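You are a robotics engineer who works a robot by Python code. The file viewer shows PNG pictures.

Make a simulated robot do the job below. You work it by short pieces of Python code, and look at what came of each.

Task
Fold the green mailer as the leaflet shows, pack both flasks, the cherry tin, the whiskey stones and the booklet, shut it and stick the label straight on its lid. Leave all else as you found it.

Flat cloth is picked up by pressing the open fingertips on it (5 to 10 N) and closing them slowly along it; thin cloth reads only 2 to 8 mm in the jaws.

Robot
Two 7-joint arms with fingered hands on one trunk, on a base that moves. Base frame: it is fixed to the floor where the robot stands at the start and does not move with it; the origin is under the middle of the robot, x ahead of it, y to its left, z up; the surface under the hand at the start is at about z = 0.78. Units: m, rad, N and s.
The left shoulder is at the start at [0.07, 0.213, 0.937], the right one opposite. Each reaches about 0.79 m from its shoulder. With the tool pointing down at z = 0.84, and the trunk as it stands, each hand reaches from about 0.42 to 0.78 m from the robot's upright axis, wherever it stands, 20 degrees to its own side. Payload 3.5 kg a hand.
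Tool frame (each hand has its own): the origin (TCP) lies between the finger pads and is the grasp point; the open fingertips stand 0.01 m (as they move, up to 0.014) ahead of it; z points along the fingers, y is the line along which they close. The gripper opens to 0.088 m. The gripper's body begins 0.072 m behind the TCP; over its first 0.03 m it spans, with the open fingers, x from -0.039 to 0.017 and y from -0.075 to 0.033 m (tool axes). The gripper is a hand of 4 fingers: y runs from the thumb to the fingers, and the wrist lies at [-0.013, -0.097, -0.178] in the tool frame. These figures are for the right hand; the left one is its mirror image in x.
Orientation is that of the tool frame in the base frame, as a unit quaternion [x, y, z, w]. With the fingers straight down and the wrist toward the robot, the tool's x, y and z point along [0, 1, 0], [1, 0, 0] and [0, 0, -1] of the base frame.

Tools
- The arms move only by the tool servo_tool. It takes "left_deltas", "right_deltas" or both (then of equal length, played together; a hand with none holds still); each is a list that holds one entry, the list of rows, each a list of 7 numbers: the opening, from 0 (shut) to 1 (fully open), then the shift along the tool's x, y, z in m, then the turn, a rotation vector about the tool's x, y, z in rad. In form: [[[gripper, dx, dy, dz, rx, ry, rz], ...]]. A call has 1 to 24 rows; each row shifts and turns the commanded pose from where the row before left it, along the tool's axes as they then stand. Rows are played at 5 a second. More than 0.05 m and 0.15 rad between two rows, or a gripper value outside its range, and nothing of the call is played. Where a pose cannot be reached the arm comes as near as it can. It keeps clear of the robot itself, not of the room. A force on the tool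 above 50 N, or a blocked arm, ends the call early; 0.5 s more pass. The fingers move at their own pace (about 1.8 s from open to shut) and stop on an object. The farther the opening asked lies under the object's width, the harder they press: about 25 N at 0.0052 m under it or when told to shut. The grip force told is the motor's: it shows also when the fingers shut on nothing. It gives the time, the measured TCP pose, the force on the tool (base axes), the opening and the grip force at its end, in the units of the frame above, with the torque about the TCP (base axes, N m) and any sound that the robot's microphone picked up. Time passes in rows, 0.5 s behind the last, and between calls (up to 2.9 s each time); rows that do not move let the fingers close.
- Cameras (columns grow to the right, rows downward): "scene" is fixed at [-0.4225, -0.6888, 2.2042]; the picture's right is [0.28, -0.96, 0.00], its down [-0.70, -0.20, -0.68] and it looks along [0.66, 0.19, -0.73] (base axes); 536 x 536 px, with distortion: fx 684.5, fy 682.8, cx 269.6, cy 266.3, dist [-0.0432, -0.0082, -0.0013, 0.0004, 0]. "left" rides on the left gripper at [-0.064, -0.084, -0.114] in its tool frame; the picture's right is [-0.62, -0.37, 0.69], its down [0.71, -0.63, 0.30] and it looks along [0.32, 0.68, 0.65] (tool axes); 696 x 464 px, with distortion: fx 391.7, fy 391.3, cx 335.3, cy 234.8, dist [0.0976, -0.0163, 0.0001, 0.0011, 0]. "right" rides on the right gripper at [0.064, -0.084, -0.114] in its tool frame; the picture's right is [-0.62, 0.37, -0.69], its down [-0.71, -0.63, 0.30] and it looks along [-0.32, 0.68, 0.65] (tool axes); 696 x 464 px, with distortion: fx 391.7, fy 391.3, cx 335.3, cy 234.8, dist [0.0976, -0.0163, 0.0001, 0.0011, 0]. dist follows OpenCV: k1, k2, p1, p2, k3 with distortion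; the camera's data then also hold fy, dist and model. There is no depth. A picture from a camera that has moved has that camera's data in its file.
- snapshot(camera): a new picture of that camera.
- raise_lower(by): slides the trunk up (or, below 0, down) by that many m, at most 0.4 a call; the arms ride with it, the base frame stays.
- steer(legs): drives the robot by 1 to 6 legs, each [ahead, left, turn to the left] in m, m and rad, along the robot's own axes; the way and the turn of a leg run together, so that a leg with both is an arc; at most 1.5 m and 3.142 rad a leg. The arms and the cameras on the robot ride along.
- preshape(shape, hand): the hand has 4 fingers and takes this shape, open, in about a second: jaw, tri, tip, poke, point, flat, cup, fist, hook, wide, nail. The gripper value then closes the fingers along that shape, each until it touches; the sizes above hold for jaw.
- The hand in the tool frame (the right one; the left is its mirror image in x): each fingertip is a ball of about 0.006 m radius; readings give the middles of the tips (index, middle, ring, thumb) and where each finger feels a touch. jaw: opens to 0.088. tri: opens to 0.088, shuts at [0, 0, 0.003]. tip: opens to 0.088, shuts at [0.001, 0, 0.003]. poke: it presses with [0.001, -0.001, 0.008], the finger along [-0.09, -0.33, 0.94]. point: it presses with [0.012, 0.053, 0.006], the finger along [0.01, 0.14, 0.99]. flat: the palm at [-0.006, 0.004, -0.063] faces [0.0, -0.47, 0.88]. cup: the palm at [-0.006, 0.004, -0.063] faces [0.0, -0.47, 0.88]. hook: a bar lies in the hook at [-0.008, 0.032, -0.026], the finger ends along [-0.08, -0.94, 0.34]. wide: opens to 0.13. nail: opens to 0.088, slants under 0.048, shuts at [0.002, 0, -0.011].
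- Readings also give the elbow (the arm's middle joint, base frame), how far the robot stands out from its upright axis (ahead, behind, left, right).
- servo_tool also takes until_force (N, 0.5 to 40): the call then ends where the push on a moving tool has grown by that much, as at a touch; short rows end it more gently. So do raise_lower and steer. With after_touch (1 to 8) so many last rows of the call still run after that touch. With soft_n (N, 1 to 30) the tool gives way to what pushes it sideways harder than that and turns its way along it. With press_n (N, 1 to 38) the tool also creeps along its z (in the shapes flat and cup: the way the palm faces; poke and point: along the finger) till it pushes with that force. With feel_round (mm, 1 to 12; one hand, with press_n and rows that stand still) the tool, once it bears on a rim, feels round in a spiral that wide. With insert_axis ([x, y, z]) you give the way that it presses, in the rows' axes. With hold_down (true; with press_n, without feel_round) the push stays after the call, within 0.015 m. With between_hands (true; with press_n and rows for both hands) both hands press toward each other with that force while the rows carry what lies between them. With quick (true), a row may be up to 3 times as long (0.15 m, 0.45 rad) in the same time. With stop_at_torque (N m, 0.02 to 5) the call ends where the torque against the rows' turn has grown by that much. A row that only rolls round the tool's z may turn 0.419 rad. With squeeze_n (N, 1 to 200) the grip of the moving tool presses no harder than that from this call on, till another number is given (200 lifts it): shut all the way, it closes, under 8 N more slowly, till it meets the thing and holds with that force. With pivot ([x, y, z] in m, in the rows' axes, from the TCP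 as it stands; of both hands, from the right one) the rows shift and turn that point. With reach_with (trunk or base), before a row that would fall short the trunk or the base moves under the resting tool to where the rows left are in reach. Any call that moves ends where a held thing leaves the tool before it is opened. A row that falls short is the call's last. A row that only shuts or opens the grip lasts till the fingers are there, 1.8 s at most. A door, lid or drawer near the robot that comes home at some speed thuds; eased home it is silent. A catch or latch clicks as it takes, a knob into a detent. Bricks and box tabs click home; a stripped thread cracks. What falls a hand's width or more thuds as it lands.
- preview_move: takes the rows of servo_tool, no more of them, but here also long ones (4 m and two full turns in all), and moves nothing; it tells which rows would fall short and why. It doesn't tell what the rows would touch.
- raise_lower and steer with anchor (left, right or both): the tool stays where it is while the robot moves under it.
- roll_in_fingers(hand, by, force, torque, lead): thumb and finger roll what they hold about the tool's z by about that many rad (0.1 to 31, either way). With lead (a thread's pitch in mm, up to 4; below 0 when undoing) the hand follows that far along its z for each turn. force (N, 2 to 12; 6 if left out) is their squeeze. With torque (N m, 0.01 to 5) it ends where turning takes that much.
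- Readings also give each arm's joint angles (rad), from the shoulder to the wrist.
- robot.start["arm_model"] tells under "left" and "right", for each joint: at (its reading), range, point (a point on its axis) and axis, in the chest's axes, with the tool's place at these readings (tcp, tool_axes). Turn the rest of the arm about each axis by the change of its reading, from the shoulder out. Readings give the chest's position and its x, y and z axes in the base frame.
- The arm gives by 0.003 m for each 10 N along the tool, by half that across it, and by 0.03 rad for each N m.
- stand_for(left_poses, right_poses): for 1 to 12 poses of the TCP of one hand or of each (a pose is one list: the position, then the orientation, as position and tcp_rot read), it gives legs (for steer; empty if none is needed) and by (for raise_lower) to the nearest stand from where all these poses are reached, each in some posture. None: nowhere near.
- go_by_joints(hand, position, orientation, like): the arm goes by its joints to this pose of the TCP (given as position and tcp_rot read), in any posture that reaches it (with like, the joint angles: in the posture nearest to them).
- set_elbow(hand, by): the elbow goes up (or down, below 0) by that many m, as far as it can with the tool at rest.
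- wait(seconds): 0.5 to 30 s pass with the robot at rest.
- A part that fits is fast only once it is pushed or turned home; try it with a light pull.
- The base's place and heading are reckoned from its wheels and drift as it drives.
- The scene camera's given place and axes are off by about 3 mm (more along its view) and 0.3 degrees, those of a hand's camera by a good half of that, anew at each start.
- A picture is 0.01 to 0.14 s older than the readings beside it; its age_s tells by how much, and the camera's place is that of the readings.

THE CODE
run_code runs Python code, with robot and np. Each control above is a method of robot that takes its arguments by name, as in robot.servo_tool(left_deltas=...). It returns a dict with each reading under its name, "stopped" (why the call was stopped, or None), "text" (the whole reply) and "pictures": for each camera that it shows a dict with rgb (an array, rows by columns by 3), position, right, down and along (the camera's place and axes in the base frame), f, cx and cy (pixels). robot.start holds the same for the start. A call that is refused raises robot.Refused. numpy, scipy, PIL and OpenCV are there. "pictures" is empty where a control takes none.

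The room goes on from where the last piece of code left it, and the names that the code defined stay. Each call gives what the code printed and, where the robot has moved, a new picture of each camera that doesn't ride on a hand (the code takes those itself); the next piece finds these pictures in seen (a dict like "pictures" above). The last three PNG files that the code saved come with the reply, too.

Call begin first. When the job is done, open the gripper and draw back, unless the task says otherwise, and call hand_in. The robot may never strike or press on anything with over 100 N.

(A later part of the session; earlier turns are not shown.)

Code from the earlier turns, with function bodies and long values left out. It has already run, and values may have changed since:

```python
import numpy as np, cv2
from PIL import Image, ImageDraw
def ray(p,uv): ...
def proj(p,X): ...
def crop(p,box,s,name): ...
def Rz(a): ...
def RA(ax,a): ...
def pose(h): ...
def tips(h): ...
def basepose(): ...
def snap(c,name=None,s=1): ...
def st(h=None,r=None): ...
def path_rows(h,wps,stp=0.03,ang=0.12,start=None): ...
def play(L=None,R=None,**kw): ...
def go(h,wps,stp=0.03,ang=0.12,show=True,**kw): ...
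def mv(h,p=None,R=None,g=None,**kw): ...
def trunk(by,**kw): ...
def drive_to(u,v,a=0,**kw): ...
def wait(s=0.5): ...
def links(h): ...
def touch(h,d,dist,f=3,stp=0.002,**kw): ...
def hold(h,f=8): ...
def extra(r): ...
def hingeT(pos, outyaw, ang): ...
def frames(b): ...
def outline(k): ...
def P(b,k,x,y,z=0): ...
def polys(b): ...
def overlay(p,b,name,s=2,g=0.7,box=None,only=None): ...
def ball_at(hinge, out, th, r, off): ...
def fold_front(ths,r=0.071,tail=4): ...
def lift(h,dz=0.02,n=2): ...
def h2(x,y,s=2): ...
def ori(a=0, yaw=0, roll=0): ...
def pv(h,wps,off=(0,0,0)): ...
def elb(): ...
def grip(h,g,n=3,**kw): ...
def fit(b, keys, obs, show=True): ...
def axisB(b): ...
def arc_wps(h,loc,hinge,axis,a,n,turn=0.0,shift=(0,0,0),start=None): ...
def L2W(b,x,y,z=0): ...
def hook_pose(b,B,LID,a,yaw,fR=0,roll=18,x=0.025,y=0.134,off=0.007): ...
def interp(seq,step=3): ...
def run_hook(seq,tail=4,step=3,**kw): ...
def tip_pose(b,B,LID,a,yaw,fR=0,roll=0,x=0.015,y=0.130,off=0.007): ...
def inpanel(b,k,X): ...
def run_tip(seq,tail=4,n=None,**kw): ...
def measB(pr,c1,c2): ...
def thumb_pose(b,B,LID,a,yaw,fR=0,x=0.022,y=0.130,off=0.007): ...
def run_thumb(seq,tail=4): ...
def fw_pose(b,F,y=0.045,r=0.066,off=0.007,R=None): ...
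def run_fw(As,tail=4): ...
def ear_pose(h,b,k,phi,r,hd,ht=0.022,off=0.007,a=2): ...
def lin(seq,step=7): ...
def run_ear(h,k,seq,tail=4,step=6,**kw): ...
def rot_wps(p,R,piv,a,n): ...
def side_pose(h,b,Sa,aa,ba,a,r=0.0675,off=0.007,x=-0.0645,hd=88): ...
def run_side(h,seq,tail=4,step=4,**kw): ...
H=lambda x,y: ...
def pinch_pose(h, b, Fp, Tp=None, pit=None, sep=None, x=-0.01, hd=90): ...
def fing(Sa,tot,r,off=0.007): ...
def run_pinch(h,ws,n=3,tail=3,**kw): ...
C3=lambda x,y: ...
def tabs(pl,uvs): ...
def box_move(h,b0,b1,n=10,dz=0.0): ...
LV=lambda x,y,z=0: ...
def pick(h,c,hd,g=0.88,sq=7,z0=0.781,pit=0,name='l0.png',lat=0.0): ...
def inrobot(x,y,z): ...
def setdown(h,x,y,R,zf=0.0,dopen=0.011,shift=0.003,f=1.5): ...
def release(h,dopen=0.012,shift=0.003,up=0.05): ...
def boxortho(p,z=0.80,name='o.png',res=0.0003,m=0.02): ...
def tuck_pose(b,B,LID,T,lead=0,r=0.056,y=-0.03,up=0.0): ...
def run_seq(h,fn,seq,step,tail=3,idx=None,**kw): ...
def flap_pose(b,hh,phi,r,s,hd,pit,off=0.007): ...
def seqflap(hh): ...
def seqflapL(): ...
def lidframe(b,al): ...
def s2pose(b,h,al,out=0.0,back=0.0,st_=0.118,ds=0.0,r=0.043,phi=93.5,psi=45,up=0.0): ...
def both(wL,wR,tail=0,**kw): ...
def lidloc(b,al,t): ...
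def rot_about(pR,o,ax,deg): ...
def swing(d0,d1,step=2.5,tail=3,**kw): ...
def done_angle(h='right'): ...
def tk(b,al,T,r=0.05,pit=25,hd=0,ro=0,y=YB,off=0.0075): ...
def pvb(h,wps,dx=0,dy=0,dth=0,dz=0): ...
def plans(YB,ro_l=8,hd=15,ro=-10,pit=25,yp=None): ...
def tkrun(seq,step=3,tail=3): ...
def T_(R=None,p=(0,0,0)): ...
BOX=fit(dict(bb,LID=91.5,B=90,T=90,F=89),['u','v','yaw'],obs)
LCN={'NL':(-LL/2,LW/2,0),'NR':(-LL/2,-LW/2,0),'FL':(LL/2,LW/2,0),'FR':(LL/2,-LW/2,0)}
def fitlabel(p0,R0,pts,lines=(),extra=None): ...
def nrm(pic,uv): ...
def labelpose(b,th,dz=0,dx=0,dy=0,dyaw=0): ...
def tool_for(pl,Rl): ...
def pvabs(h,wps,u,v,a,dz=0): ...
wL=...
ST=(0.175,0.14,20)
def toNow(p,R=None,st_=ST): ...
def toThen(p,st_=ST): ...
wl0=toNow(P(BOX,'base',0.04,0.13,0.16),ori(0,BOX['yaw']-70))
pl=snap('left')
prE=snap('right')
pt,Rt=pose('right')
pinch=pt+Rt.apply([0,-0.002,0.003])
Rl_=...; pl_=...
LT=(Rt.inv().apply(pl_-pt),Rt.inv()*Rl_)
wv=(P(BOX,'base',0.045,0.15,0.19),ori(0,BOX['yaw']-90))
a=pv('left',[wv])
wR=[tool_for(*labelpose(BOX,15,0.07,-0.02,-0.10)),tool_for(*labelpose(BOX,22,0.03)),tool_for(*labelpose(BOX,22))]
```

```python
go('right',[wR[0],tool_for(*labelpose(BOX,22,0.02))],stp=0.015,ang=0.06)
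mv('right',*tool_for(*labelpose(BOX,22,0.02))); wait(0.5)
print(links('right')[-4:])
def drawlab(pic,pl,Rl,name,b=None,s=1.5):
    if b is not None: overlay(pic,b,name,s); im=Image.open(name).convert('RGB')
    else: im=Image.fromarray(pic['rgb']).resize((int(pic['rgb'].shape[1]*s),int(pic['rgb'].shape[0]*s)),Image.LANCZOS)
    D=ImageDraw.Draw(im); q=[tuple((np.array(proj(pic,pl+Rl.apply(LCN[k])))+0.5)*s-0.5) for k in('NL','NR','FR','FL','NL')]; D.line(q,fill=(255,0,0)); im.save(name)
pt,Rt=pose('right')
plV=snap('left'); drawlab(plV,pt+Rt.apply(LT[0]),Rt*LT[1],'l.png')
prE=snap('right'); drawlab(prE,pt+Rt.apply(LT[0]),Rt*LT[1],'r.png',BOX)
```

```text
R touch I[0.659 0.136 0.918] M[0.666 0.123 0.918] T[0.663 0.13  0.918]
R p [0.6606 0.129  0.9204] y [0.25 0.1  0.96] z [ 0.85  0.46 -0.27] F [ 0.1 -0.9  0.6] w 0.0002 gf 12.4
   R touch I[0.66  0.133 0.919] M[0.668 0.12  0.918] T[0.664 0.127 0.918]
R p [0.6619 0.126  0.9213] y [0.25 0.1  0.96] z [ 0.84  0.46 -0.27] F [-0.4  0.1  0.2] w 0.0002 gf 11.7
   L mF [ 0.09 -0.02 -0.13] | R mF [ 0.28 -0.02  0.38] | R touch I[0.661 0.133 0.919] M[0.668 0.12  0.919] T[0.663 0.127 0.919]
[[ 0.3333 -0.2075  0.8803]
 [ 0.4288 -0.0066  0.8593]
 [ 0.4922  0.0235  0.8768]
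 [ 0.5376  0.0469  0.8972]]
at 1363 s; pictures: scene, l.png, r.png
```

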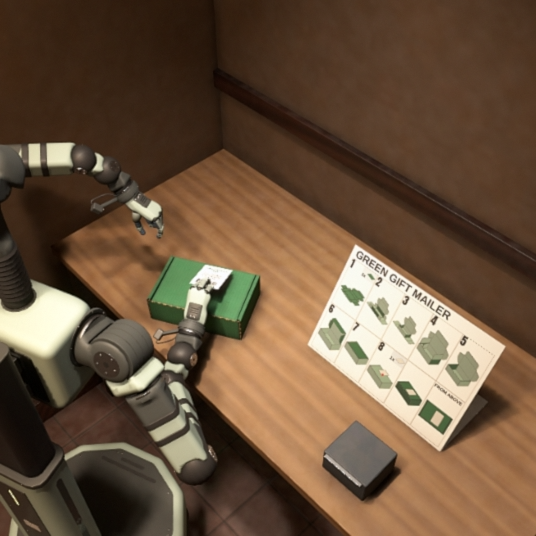

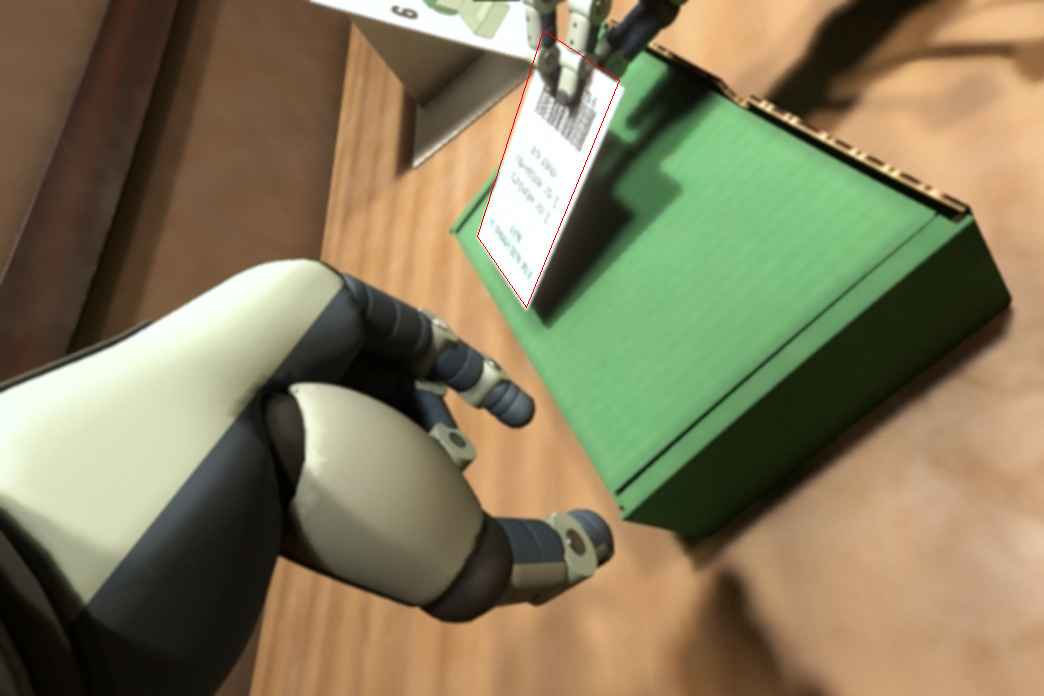

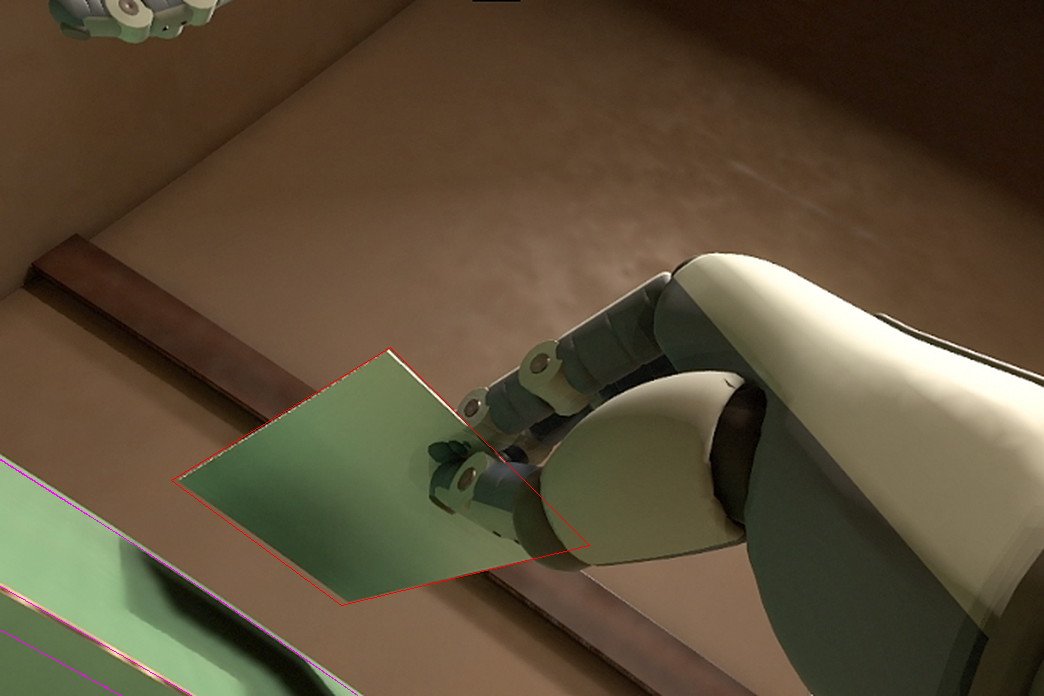

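```python
obs=[(plV,'SL',(0.0795,-0.083,-0.0015),H(623,519)),(plV,'SL',(0.0795,0.083,-0.0015),H(976,219)),(plV,'base',(-0.083,0.128,-0.001),H(1012,303)),(plV,'SR',(0.0795,0.083,-0.0015),H(449,232)),(plV,'SR',(0.0795,-0.083,-0.0015),H(603,22))]
print(inpanel(BOX,'base',P(BOX,'SL',0.0795,0.083,-0.0015)))
B3=fit(BOX,['u','v','yaw','z'],obs)
pt,Rt=pose('right')
pl_,Rl_=fitlabel(pt+Rt.apply(LT[0]),Rt*LT[1],[(prE,'NL',H(389,350)),(prE,'FL',H(177,480)),(prE,'FR',H(346,603)),(plV,'FL',H(527,311)),(plV,'FR',H(478,236)),(plV,'NL',H(624,88))],[(prE,'NR','FR',H(530,560))])
for k in LCN: print(k,np.round(inpanel(B3,'base',pl_+Rl_.apply(LCN[k])),4))
print(np.round((Rz(-B3['yaw'])*Rl_).as_euler('ZYX',degrees=True),2))
```

```text
[-0.083   0.128   0.0795]
{'u': 0.6862, 'v': 0.1638, 'yaw': 28.1811, 'z': 0.7781} res [ 0.2  0.2 -1.6 -0.7  1.7  0.5 -0.2 -0.5  0.4  0.5]
res [-2.1  0.3 -1.8  0.1 -0.6  0.4 -2.  -2.4 -1.5 -0.7 -1.8 -3.5  0.3]
NL [-0.05    0.0167  0.1456]
NR [-0.0499 -0.0595  0.1461]
FL [0.0567 0.0166 0.1047]
FR [ 0.0568 -0.0596  0.1051]
[-0.07 21.   -0.36]
at 1363 s; pictures: none, as the robot has not moved
```

```python
LT=(Rt.inv().apply(pl_-pt),Rt.inv()*Rl_)
p_cmd,R_cmd=tool_for(*labelpose(BOX,22,0.02))
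tgt=pt+LV(-0.0005,-0.002,-0.019)
mv('right',tgt,Rt,stp=0.002,until_force=3); wait(0.5)
pt2,Rt2=pose('right')
plV2=snap('left'); drawlab(plV2,pt2+Rt2.apply(LT[0]),Rt2*LT[1],'l.png')
prE2=snap('right'); drawlab(prE2,pt2+Rt2.apply(LT[0]),Rt2*LT[1],'r.png',BOX)
crop(plV2,(280,20,460,250),5,'k.png')
```

```text
R touch I[0.661 0.131 0.902] M[0.668 0.119 0.901] T[0.665 0.125 0.901]
R p [0.6627 0.1242 0.9036] y [0.25 0.1  0.96] z [ 0.85  0.46 -0.27] F [-0.1  0.3 -0.3] w 0.0002 gf 12.4
   L mF [-0.3  -0.03 -0.19] | R mF [0.02 0.1  0.31] | R touch I[0.661 0.13  0.902] M[0.669 0.116 0.903] T[0.666 0.123 0.902]
at 1366 s; pictures: scene, l.png, r.png, k.png
```

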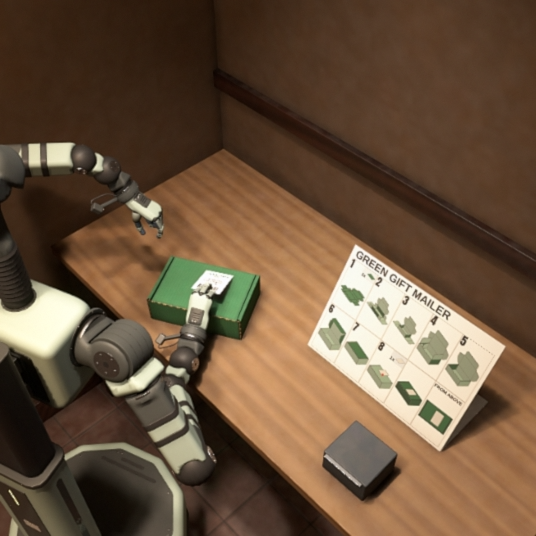

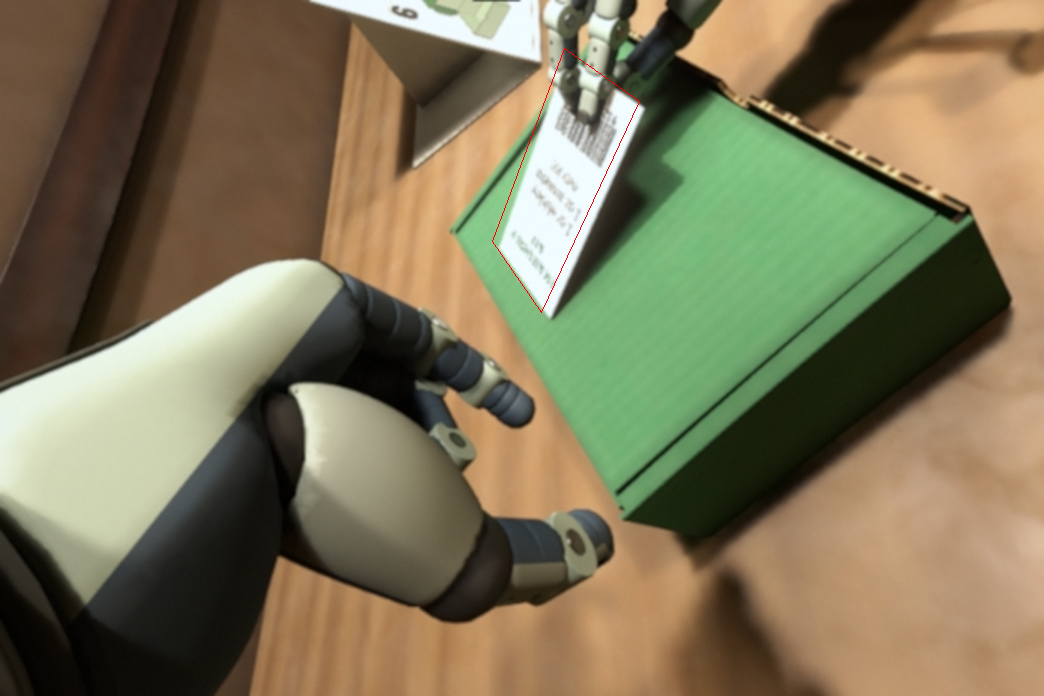

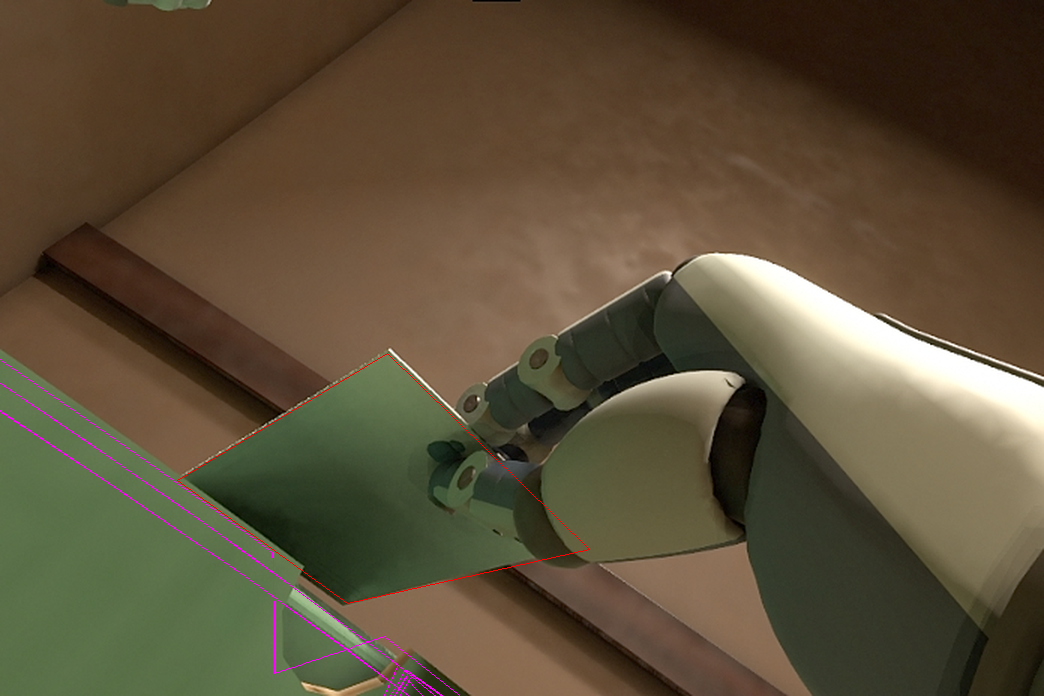

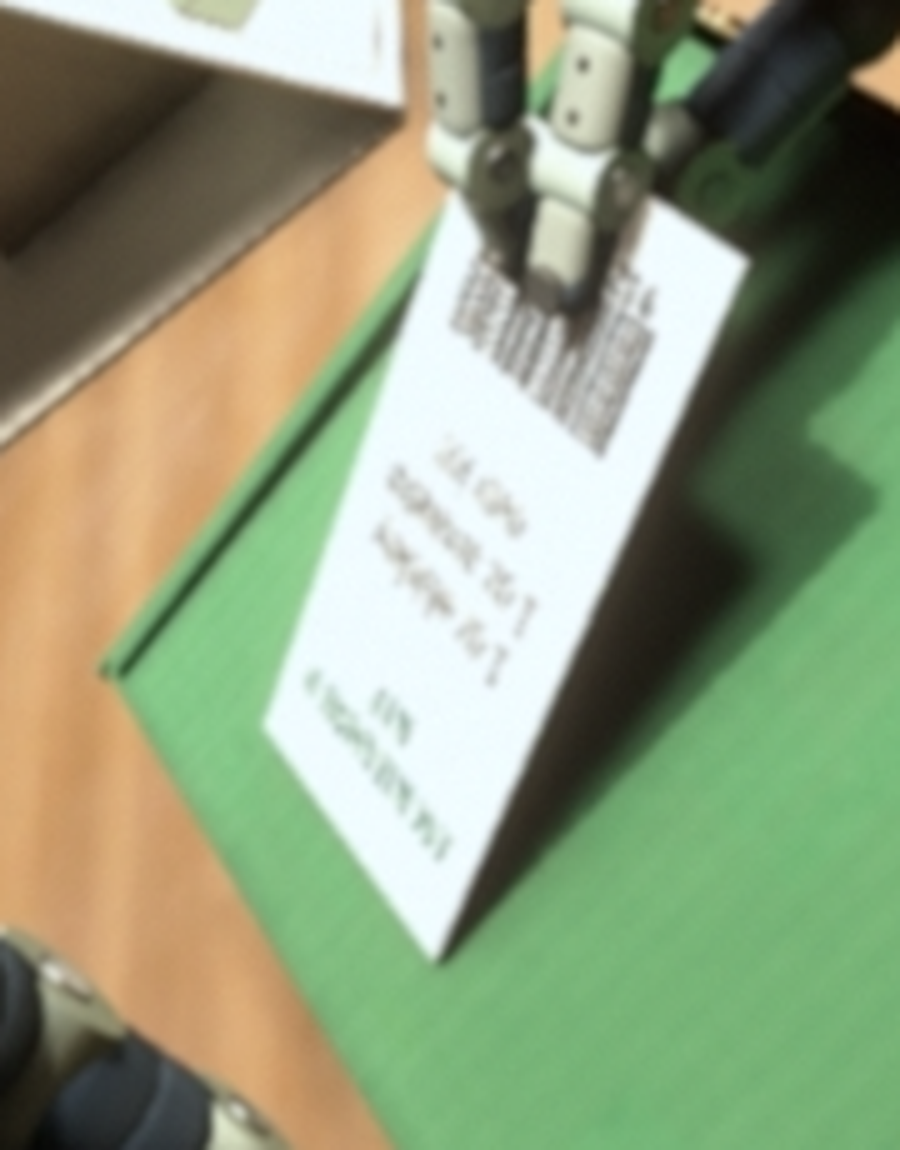

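```python
mv('right',pt2+[0,0,-0.004],Rt2,stp=0.001,until_force=3); wait(0.5)
plV3=snap('left'); crop(plV3,(280,20,460,250),5,'k.png')
prE3=snap('right'); pt3,Rt3=pose('right'); drawlab(prE3,pt3+Rt3.apply(LT[0]),Rt3*LT[1],'r.png')
def onlid(pic,uv,b,z=0.0800):
    d=ray(pic,uv)[0]; t=(b['z']+z-pic['position'][2])/d[2]; return inpanel(b,'base',pic['position']+t*d)
C=lambda x,y,x0=280,y0=20,s=5:(x0+x/s-0.5,y0+y/s-0.5)
print(onlid(plV2,C(437,966),B3),onlid(plV2,C(262,722),B3))
```

```text
R touch I[0.661 0.132 0.897] M[0.67  0.119 0.898] T[0.666 0.125 0.898]
R p [0.6631 0.1241 0.9   ] y [0.25 0.1  0.96] z [ 0.85  0.46 -0.27] F [ 0.  -0.2 -0.7] w 0.0002 gf 12.2
   L mF [ 0.36 -0.23  0.19] | R mF [ 0.11 -0.01  0.23] | R touch I[0.661 0.132 0.897] M[0.67  0.118 0.898] T[0.665 0.125 0.896]
[0.057  0.0127 0.08  ] [ 0.0578 -0.0686  0.08  ]
at 1368 s; pictures: scene, k.png, r.png
```

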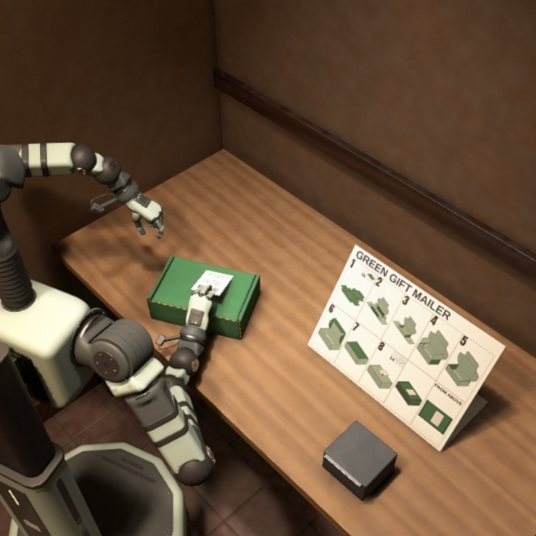

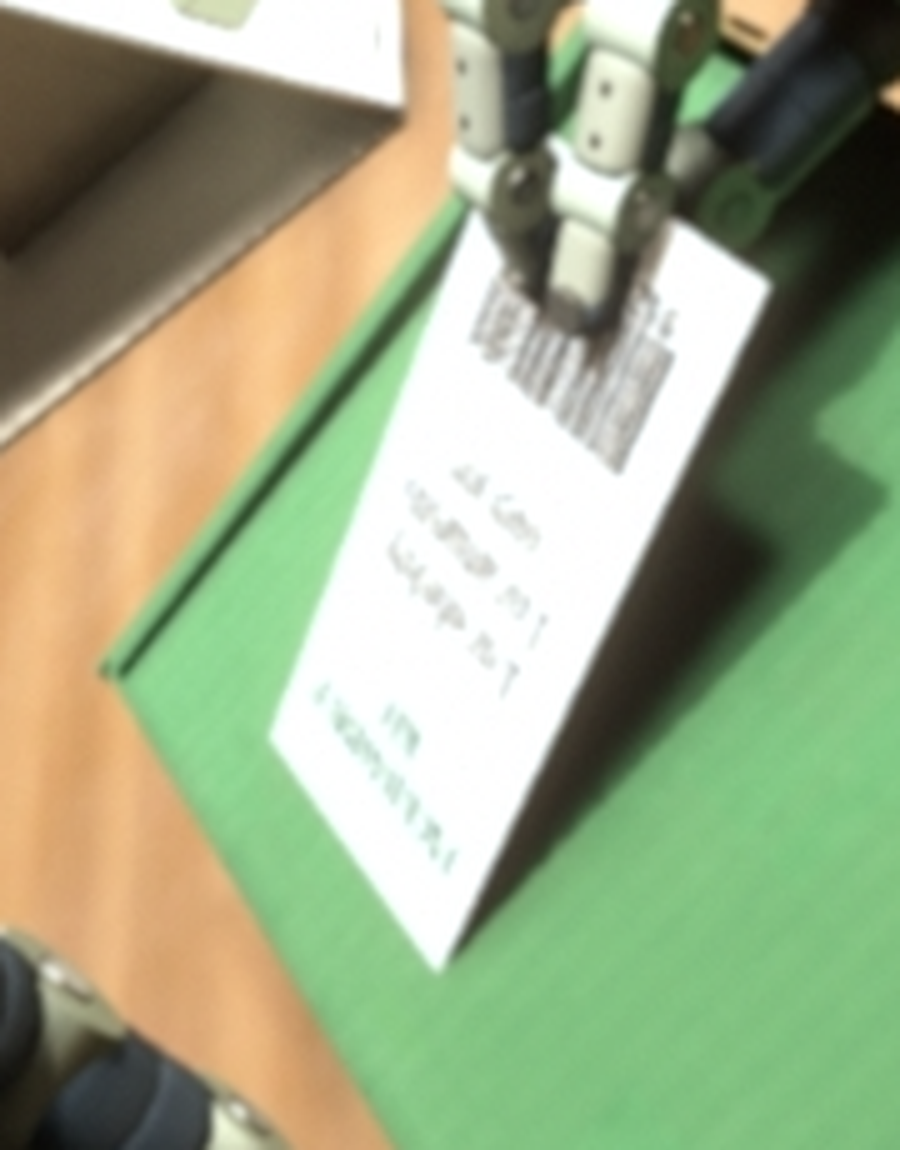

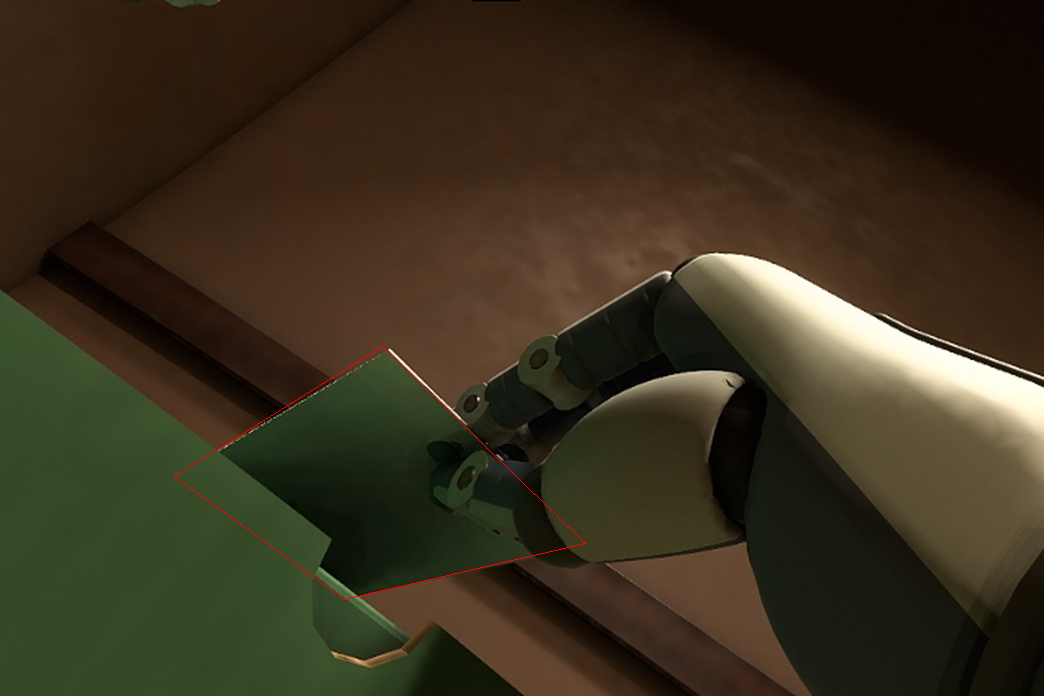

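```python
FLp,FRp=onlid(plV3,C(440,974),B3),onlid(plV3,C(270,736),B3); print(FLp,FRp,np.degrees(np.arctan2(FLp[0]-FRp[0],FLp[1]-FRp[1])))
yc=(FLp[1]+FRp[1])/2; xe=(FLp[0]+FRp[0])/2
RLp=ori(0,B3['yaw']-90,0)
hov=P(B3,'base',xe-0.010,yc,0.115)
w=[(P(B3,'base',xe-0.008,0.04,0.16),RLp),(hov,RLp)]
a=pv('left',w+[(hov+[0,0,-0.03],RLp)]); print(a)
if a.startswith('every'):
    go('left',w,stp=0.015); mv('left',hov,RLp); elb()
    print([np.round(inpanel(B3,'base',t),4) for t in tips('left')])
    pl=snap('left'); Image.fromarray(pl['rgb']).resize((1044,696),Image.LANCZOS).save('l.png')
```

```text
[0.0574 0.0145 0.08  ] [ 0.0581 -0.0637  0.08  ] -0.5197156529698502
every row is in reach
   R touch I[0.661 0.131 0.897] M[0.668 0.119 0.897] T[0.665 0.125 0.897]
L p [0.7434 0.1628 0.8949] y [ 0.47 -0.88 -0.  ] z [-0.  0. -1.] F [ 0.2 -0.5  0. ] w 0.0317 gf 0.0
   R touch I[0.662 0.133 0.897] M[0.669 0.12  0.898] T[0.665 0.127 0.897]
L p [0.7405 0.1647 0.8923] y [ 0.47 -0.88  0.01] z [ 0.   -0.01 -1.  ] F [-0.9  0.5  0.6] w 0.0317 gf 0.1
elbows [0.47  0.395 1.162] [ 0.331 -0.204  0.878]
[array([ 0.0479, -0.0474,  0.1115]), array([ 0.0548, -0.0207,  0.1536]), array([ 0.0692, -0.0184,  0.1619]), array([ 0.0483, -0.0031,  0.1127])]
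at 1372 s; pictures: scene, l.png
```

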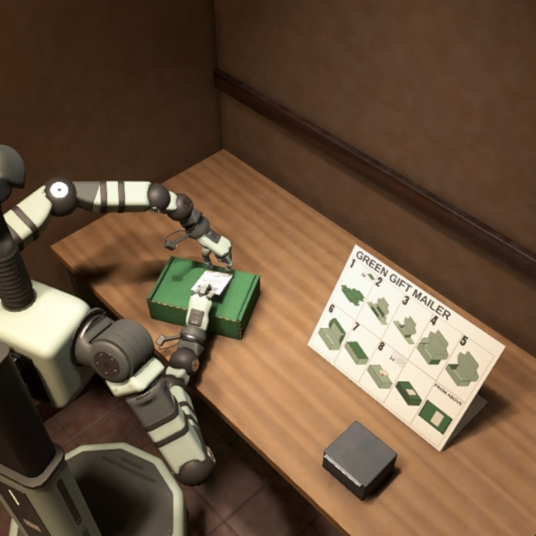

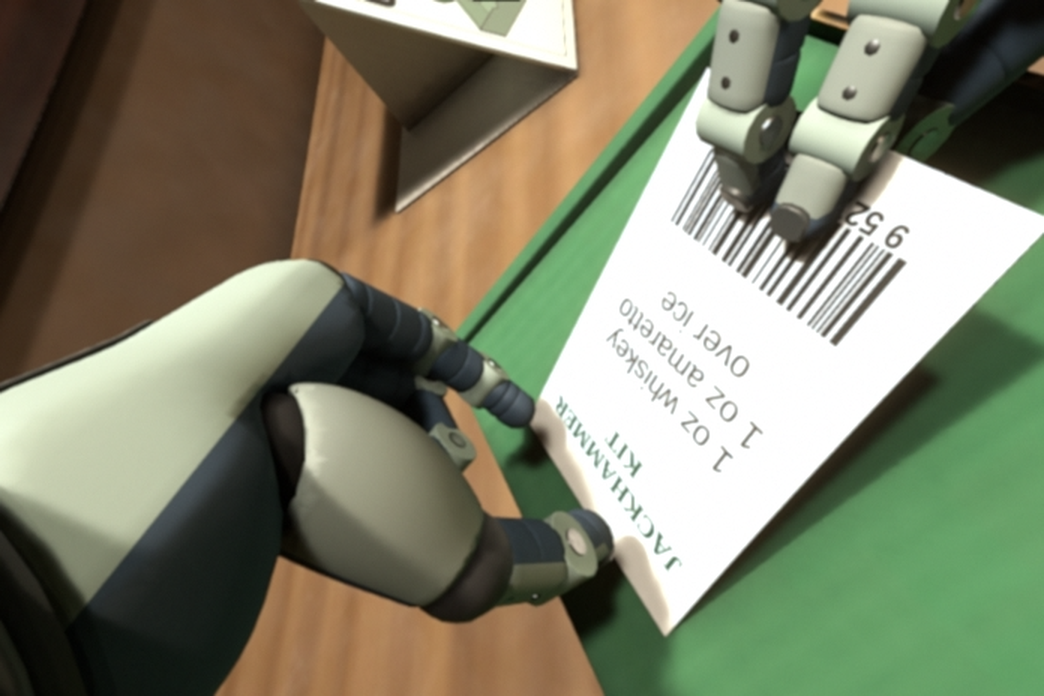

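```python
mv('left',hov+LV(-0.001,0,-0.012),RLp,stp=0.004,until_force=2.5)
touch('left',[0,0,-1],0.018,2.0,stp=0.001)
print([np.round(inpanel(B3,'base',t),4) for t in tips('left')])
hold('left',3); wait(0.5)
print([np.round(inpanel(B3,'base',t),4) for t in tips('left')])
pl=snap('left'); Image.fromarray(pl['rgb']).resize((1044,696),Image.LANCZOS).save('l.png')
```

```text
R touch I[0.662 0.132 0.897] M[0.67  0.12  0.899] T[0.665 0.127 0.897]
L p [0.7382 0.1646 0.8813] y [ 0.47 -0.88  0.01] z [ 0.   -0.01 -1.  ] F [-0.9 -0.5 -0.3] w 0.0317 gf 0.0
  STOPPED: stopped in row 6 (left hand): the force on the tool changed by as much as was asked; the commanded pose now lies on the 
   R touch I[0.662 0.132 0.897] M[0.669 0.117 0.897] T[0.666 0.127 0.897]
L p [0.7378 0.1661 0.877 ] y [ 0.47 -0.88  0.  ] z [ 0. -0. -1.] F [-0.3  1.1  0.4] w 0.0318 gf 0.2
[array([ 0.0462, -0.0448,  0.0962]), array([ 0.0531, -0.0183,  0.1383]), array([ 0.0675, -0.016 ,  0.1466]), array([ 0.0466, -0.0005,  0.0974])]
   L mF [0.44 0.33 2.56] | L touch T[0.724 0.187 0.867] | R mF [-0.11 -0.2  -0.31] | R touch I[0.662 0.132 0.898] M[0.669 0.119 0.898] T[0.665 0.126 0.897]
L p [0.738  0.1664 0.8771] y [ 0.47 -0.88  0.  ] z [ 0. -0. -1.] F [ 1.3 -0.   2.4] w 0.031 gf 0.0
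   L mF [0.75 0.2  3.45] | L touch T[0.724 0.187 0.868] | R mF [-0.31 -0.48 -0.22] | R touch I[0.663 0.133 0.899] M[0.669 0.119 0.898] T[0.665 0.127 0.896]
[array([ 0.0467, -0.0447,  0.0964]), array([ 0.0536, -0.0182,  0.1385]), array([ 0.0679, -0.0159,  0.1468]), array([ 0.0468, -0.0001,  0.0963])]
at 1377 s; pictures: scene, l.png
```

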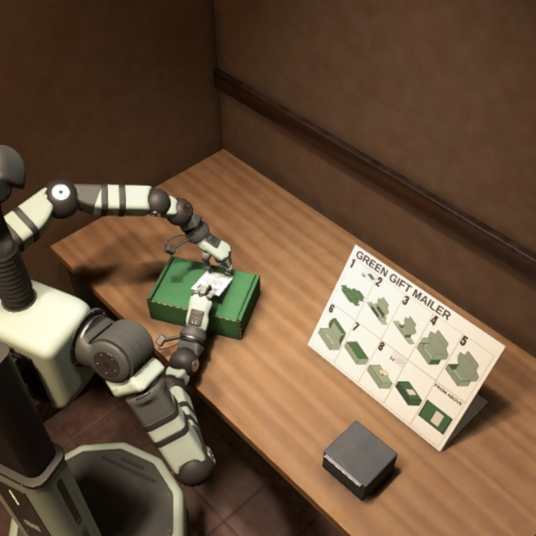

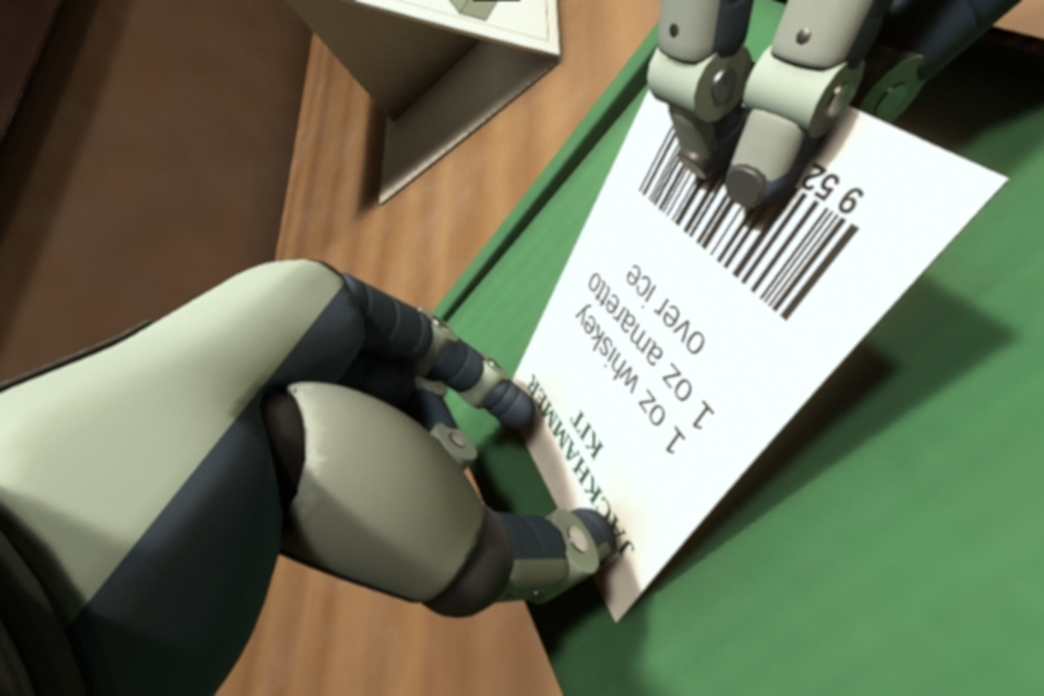

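```python
cpL=pose('left'); thL=tips('left')[3]
w=rot_about(cpL,thL,LV(1,0),2.2)
print(inpanel(B3,'base',w[0]+w[1].apply(cpL[1].inv().apply(tips('left')[0]-cpL[0]))))
go('left',[w+(None,3)])
hold('left',3.5); wait(0.5)
print([np.round(inpanel(B3,'base',t),4) for t in tips('left')])
```

```text
[ 0.0467 -0.0447  0.0947]
   L touch I[0.747 0.145 0.866] | R touch I[0.662 0.133 0.899] M[0.668 0.12  0.897] T[0.664 0.126 0.897]
L p [0.7379 0.1662 0.8767] y [ 0.47 -0.88 -0.03] z [-0.02  0.03 -1.  ] F [0.7 0.9 3.9] w 0.0336 gf 0.0
   L mF [0.93 0.5  4.07] | L touch I[0.747 0.145 0.866] | R mF [-0.39 -0.36 -0.29] | R touch I[0.662 0.133 0.898] M[0.668 0.119 0.898] T[0.666 0.126 0.897]
L p [0.7377 0.1659 0.8768] y [ 0.47 -0.88 -0.04] z [-0.02  0.03 -1.  ] F [1.3 0.7 3.5] w 0.0329 gf 0.1
   L mF [1.5  0.27 2.42] | L touch I[0.747 0.146 0.866] | R mF [-0.65 -0.08 -0.12] | R touch I[0.662 0.133 0.898] M[0.67  0.119 0.898] T[0.665 0.126 0.897]
[array([ 0.0467, -0.0431,  0.0951]), array([ 0.0529, -0.0199,  0.1381]), array([ 0.0673, -0.0179,  0.1465]), array([0.0465, 0.0007, 0.0975])]
at 1380 s; pictures: scene
```

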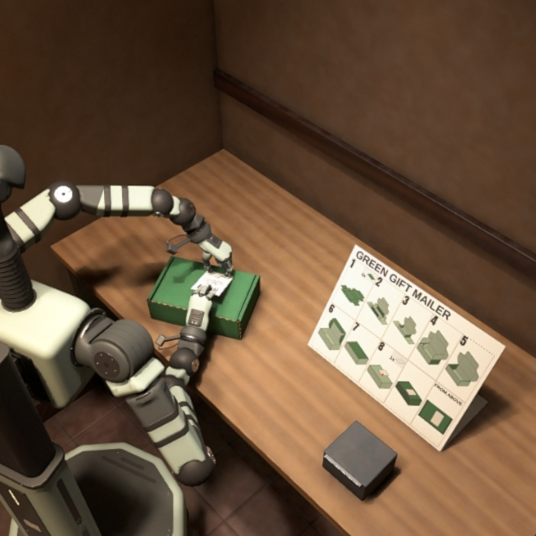

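```python
cpL=pose('left'); w=rot_about(cpL,(tips('left')[0]+tips('left')[3])/2,LV(1,0),-1.1)
go('left',[w+(None,3)]); hold('left',4)
grip('right',0.16,6); wait(0.5)
print([np.round(inpanel(B3,'base',t),4) for t in tips('right')])
pl=snap('left'); Image.fromarray(pl['rgb']).resize((1044,696),Image.LANCZOS).save('l.png')
pr=snap('right','r.png')
```

```text
L touch I[0.747 0.144 0.867] | R touch I[0.662 0.133 0.898] M[0.669 0.119 0.898] T[0.665 0.127 0.897]
L p [0.7391 0.1655 0.8777] y [ 0.48 -0.88 -0.01] z [-0.    0.02 -1.  ] F [0.7 0.8 3.3] w 0.031 gf 0.0
   L mF [0.59 0.28 2.53] | L touch I[0.736 0.159 0.869] T[0.734 0.167 0.87 ] | R mF [-0.36 -0.31 -0.28] | R touch I[0.663 0.132 0.899] M[0.669 0.12  0.898] T[0.665 0.126 0.897]
L p [0.7384 0.1647 0.8748] y [ 0.47 -0.88 -0.02] z [-0.    0.02 -1.  ] F [-0.1  0.5  1.6] w 0.0212 gf 0.1
   L mF [0.82 0.59 3.91] | L touch I[0.747 0.145 0.866] | R mF [-0.21 -0.12 -0.41] | R touch T[0.663 0.125 0.89 ]
R p [0.6636 0.1245 0.8998] y [0.25 0.1  0.96] z [ 0.85  0.46 -0.27] F [-0.3  0.1 -0.2] w 0.016 gf 0.2
   L mF [0.26 0.57 3.47] | L touch I[0.746 0.146 0.865] | R mF [-0.17 -0.27 -0.74] | R touch T[0.663 0.125 0.89 ]
[array([-0.0316, -0.0172,  0.1332]), array([-0.0318, -0.0313,  0.1333]), array([-0.0834, -0.0455,  0.1271]), array([-0.0403, -0.0235,  0.1057])]
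at 1386 s; pictures: scene, l.png, r.png
```

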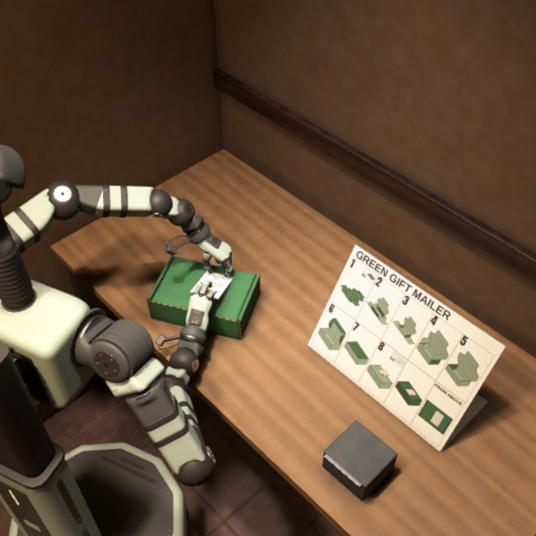

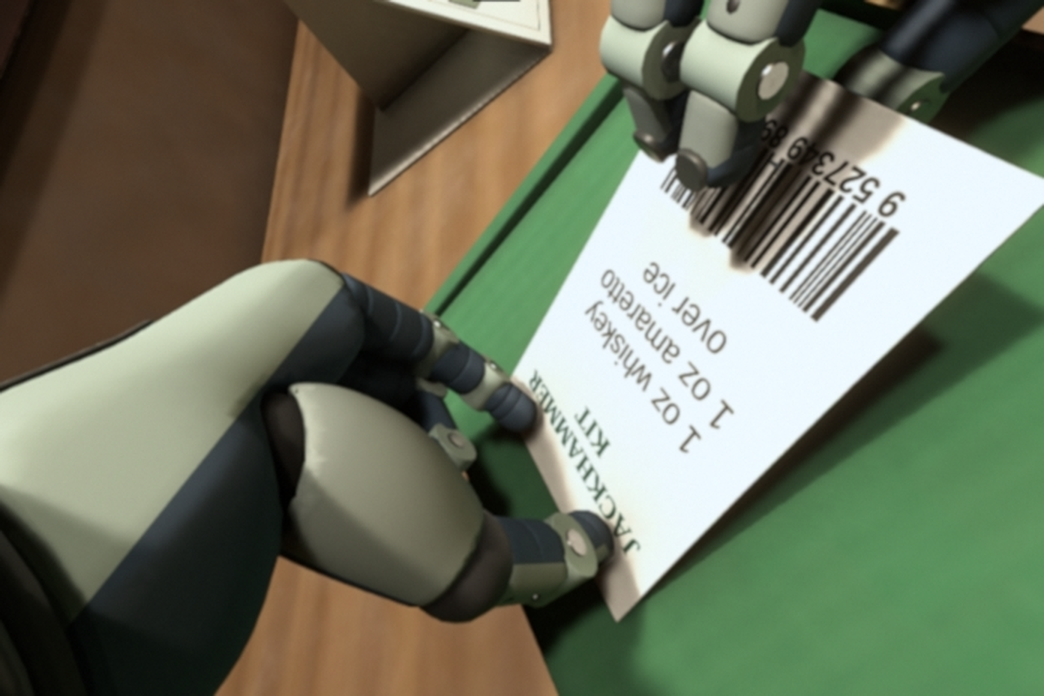

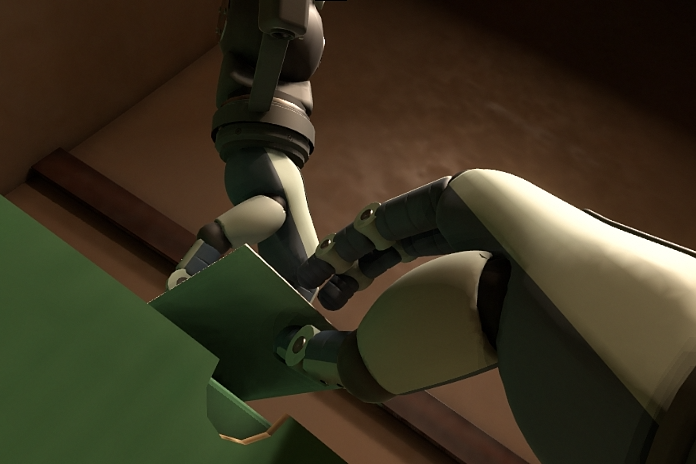

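```python
zl=0.0835
FLp,FRp=onlid(pl,H(620,622),B3,zl),onlid(pl,H(511,376),B3,zl); print(FLp,FRp,np.degrees(np.arctan2(FLp[0]-FRp[0],FLp[1]-FRp[1])))
# lid's back edge and the right wall's outer top edge in the same picture
a1,a2=onlid(pl,H(556,690),B3,zl),onlid(pl,H(524,612),B3,zl); print(a1,a2,np.degrees(np.arctan2(a1[0]-a2[0],a1[1]-a2[1])))
a1,a2=onlid(pl,H(424,309),B3,zl),onlid(pl,H(610,78),B3,zl); print(a1,a2,np.degrees(np.arctan2(a1[1]-a2[1],a1[0]-a2[0])))
pt,Rt=pose('right')
pl_,Rl_=fitlabel(P(B3,'base',0.002,-0.024,0.1),Rz(B3['yaw'])*RA([0,1,0],16),[(pl,'FL',H(620,622)),(pl,'FR',H(511,376))],[(pl,'NL','FL',H(1043,206)),(pl,'NL','NR',H(805,73)),(pl,'NL','NR',H(1043,181)),(pl,'NR','FR',H(640,152))])
for k in LCN: print(k,np.round(inpanel(B3,'base',pl_+Rl_.apply(LCN[k])),4))
print(np.round((Rz(-B3['yaw'])*Rl_).as_euler('ZYX',degrees=True),2))
```

```text
[0.0541 0.0157 0.0835] [ 0.0462 -0.0614  0.0835] 5.859097512133227
[0.0785 0.0179 0.0835] [ 0.0783 -0.0014  0.0835] 0.7964669343741144
[ 0.0645 -0.1209  0.0835] [-0.0406 -0.1175  0.0835] -1.8428481504339822
res [-1.3 -3.8  0.9  7.4  0.9 -4.3  1.8 -1.2]
NL [-0.05    0.0202  0.1192]
NR [-0.0557 -0.0558  0.1181]
FL [0.0566 0.0128 0.0786]
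FR [ 0.0509 -0.0632  0.0775]
[-3.97 20.81  0.89]
at 1386 s; pictures: none, as the robot has not moved
```

```python
def edgepts(pic,a,b,n=8,hw=5,sign=1):
    # sub-pixel points on a bright edge between pixels a and b (label is bright)
    from scipy.ndimage import map_coordinates
    g=pic['rgb'].astype(float); g=g[...,0]+g[...,2]
    a=np.array(a,float); b=np.array(b,float); d=(b-a)/np.linalg.norm(b-a); nn=np.array([-d[1],d[0]]); out=[]
    for t in np.linspace(0,1,n):
        c=a+(b-a)*t; s=np.arange(-hw,hw+0.01,0.25)
        pr_=np.mean([map_coordinates(g,[(c[1]+k*d[1]+s*nn[1]),(c[0]+k*d[0]+s*nn[0])],order=1,mode='nearest') for k in(-1,0,1)],0)
        gr=np.abs(np.gradient(pr_))**2; i=np.argmax(gr); lo,hi=max(0,i-6),i+7
        out.append(c+nn*(s[lo:hi]@gr[lo:hi])/gr[lo:hi].sum())
    return out
lines=[(pl,'NL','FL',q) for q in edgepts(pl,H(650,590),H(1030,218),5)]+[(pl,'NR','FR',q) for q in edgepts(pl,H(630,168),H(520,360),4)]+[(pl,'NL','NR',q) for q in edgepts(pl,H(940,133),H(1035,177),2)]+[(pl,'NL','NR',H(810,76))]+[(pl,'FL','FR',q) for q in edgepts(pl,H(532,448),H(560,502),2,3)+edgepts(pl,H(603,586),H(614,610),2,3)]
pl_,Rl_=fitlabel(P(B3,'base',0.002,-0.024,0.1),Rz(B3['yaw'])*RA([0,1,0],16),[],lines)
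for k in LCN: print(k,np.round(inpanel(B3,'base',pl_+Rl_.apply(LCN[k])),4))
print(np.round((Rz(-B3['yaw'])*Rl_).as_euler('ZYX',degrees=True),2))
drawlab(pl,pl_,Rl_,'l.png',dict(B3,z=0.781))
```

```text
res [ 0.3  0.1 -0.1 -0.2 -0.1  0.2  0.2 -0.  -0.1  0.6  0.2 -0.9  0.2 -0.5  2.6 -2.3]
NL [-0.0536  0.0163  0.1114]
NR [-0.0548 -0.0598  0.1127]
FL [0.0562 0.014  0.0795]
FR [ 0.0549 -0.0622  0.0808]
[-1.21 16.21 -0.98]
at 1386 s; pictures: l.png
```

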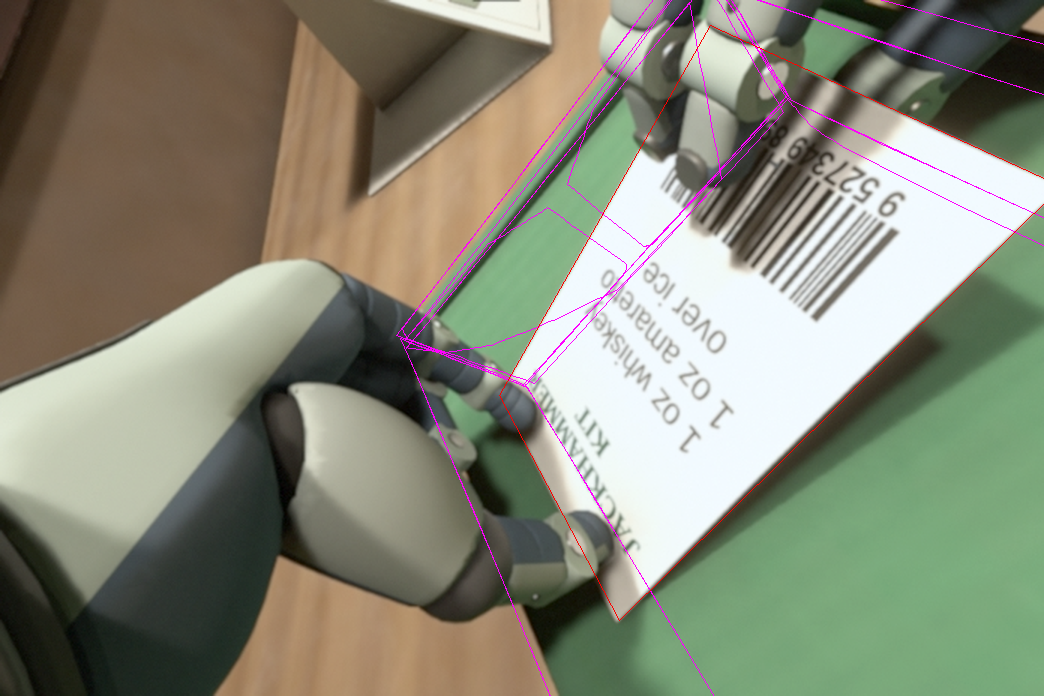

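```python
cp=pose('right'); th=tips('right')[3]
w1=rot_about(cp,th,LV(0,1),11); w1=(w1[0]+LV(-0.002,0,-0.002),w1[1])
w2=(w1[0]+LV(-0.004,0,-0.008),w1[1])
w3=(w2[0]+LV(-0.022,0,0),w1[1])
w4=(w3[0]+LV(-0.02,0,0.02),w1[1])
a=pv('right',[w1,w2,w3,w4]); print(a)
if a.startswith('every'):
    r=play(R=path_rows('right',[w1+(None,8),w2+(None,8)]),until_force=4); st('right'); wait(0.5)
    print([np.round(inpanel(B3,'base',t),4) for t in tips('right')])
    pl=snap('left'); Image.fromarray(pl['rgb']).resize((1044,696),Image.LANCZOS).save('l.png')
    pr=snap('right','r.png')
```

```text
every row is in reach
   L touch I[0.746 0.143 0.863] | R touch T[0.657 0.122 0.879]
R p [0.6605 0.1234 0.8881] y [0.41 0.18 0.89] z [ 0.79  0.43 -0.45] F [-0.3  0.4 -0.8] w 0.0144 gf 0.2
   L mF [ 0.62 -0.07  3.59] | L touch I[0.747 0.143 0.863] | R mF [ 0.01 -0.21 -0.77] | R touch T[0.657 0.121 0.879]
[array([-0.0332, -0.0169,  0.12  ]), array([-0.0334, -0.031 ,  0.1201]), array([-0.0852, -0.0453,  0.1239]), array([-0.0469, -0.0233,  0.0946])]
at 1390 s; pictures: scene, l.png, r.png
```

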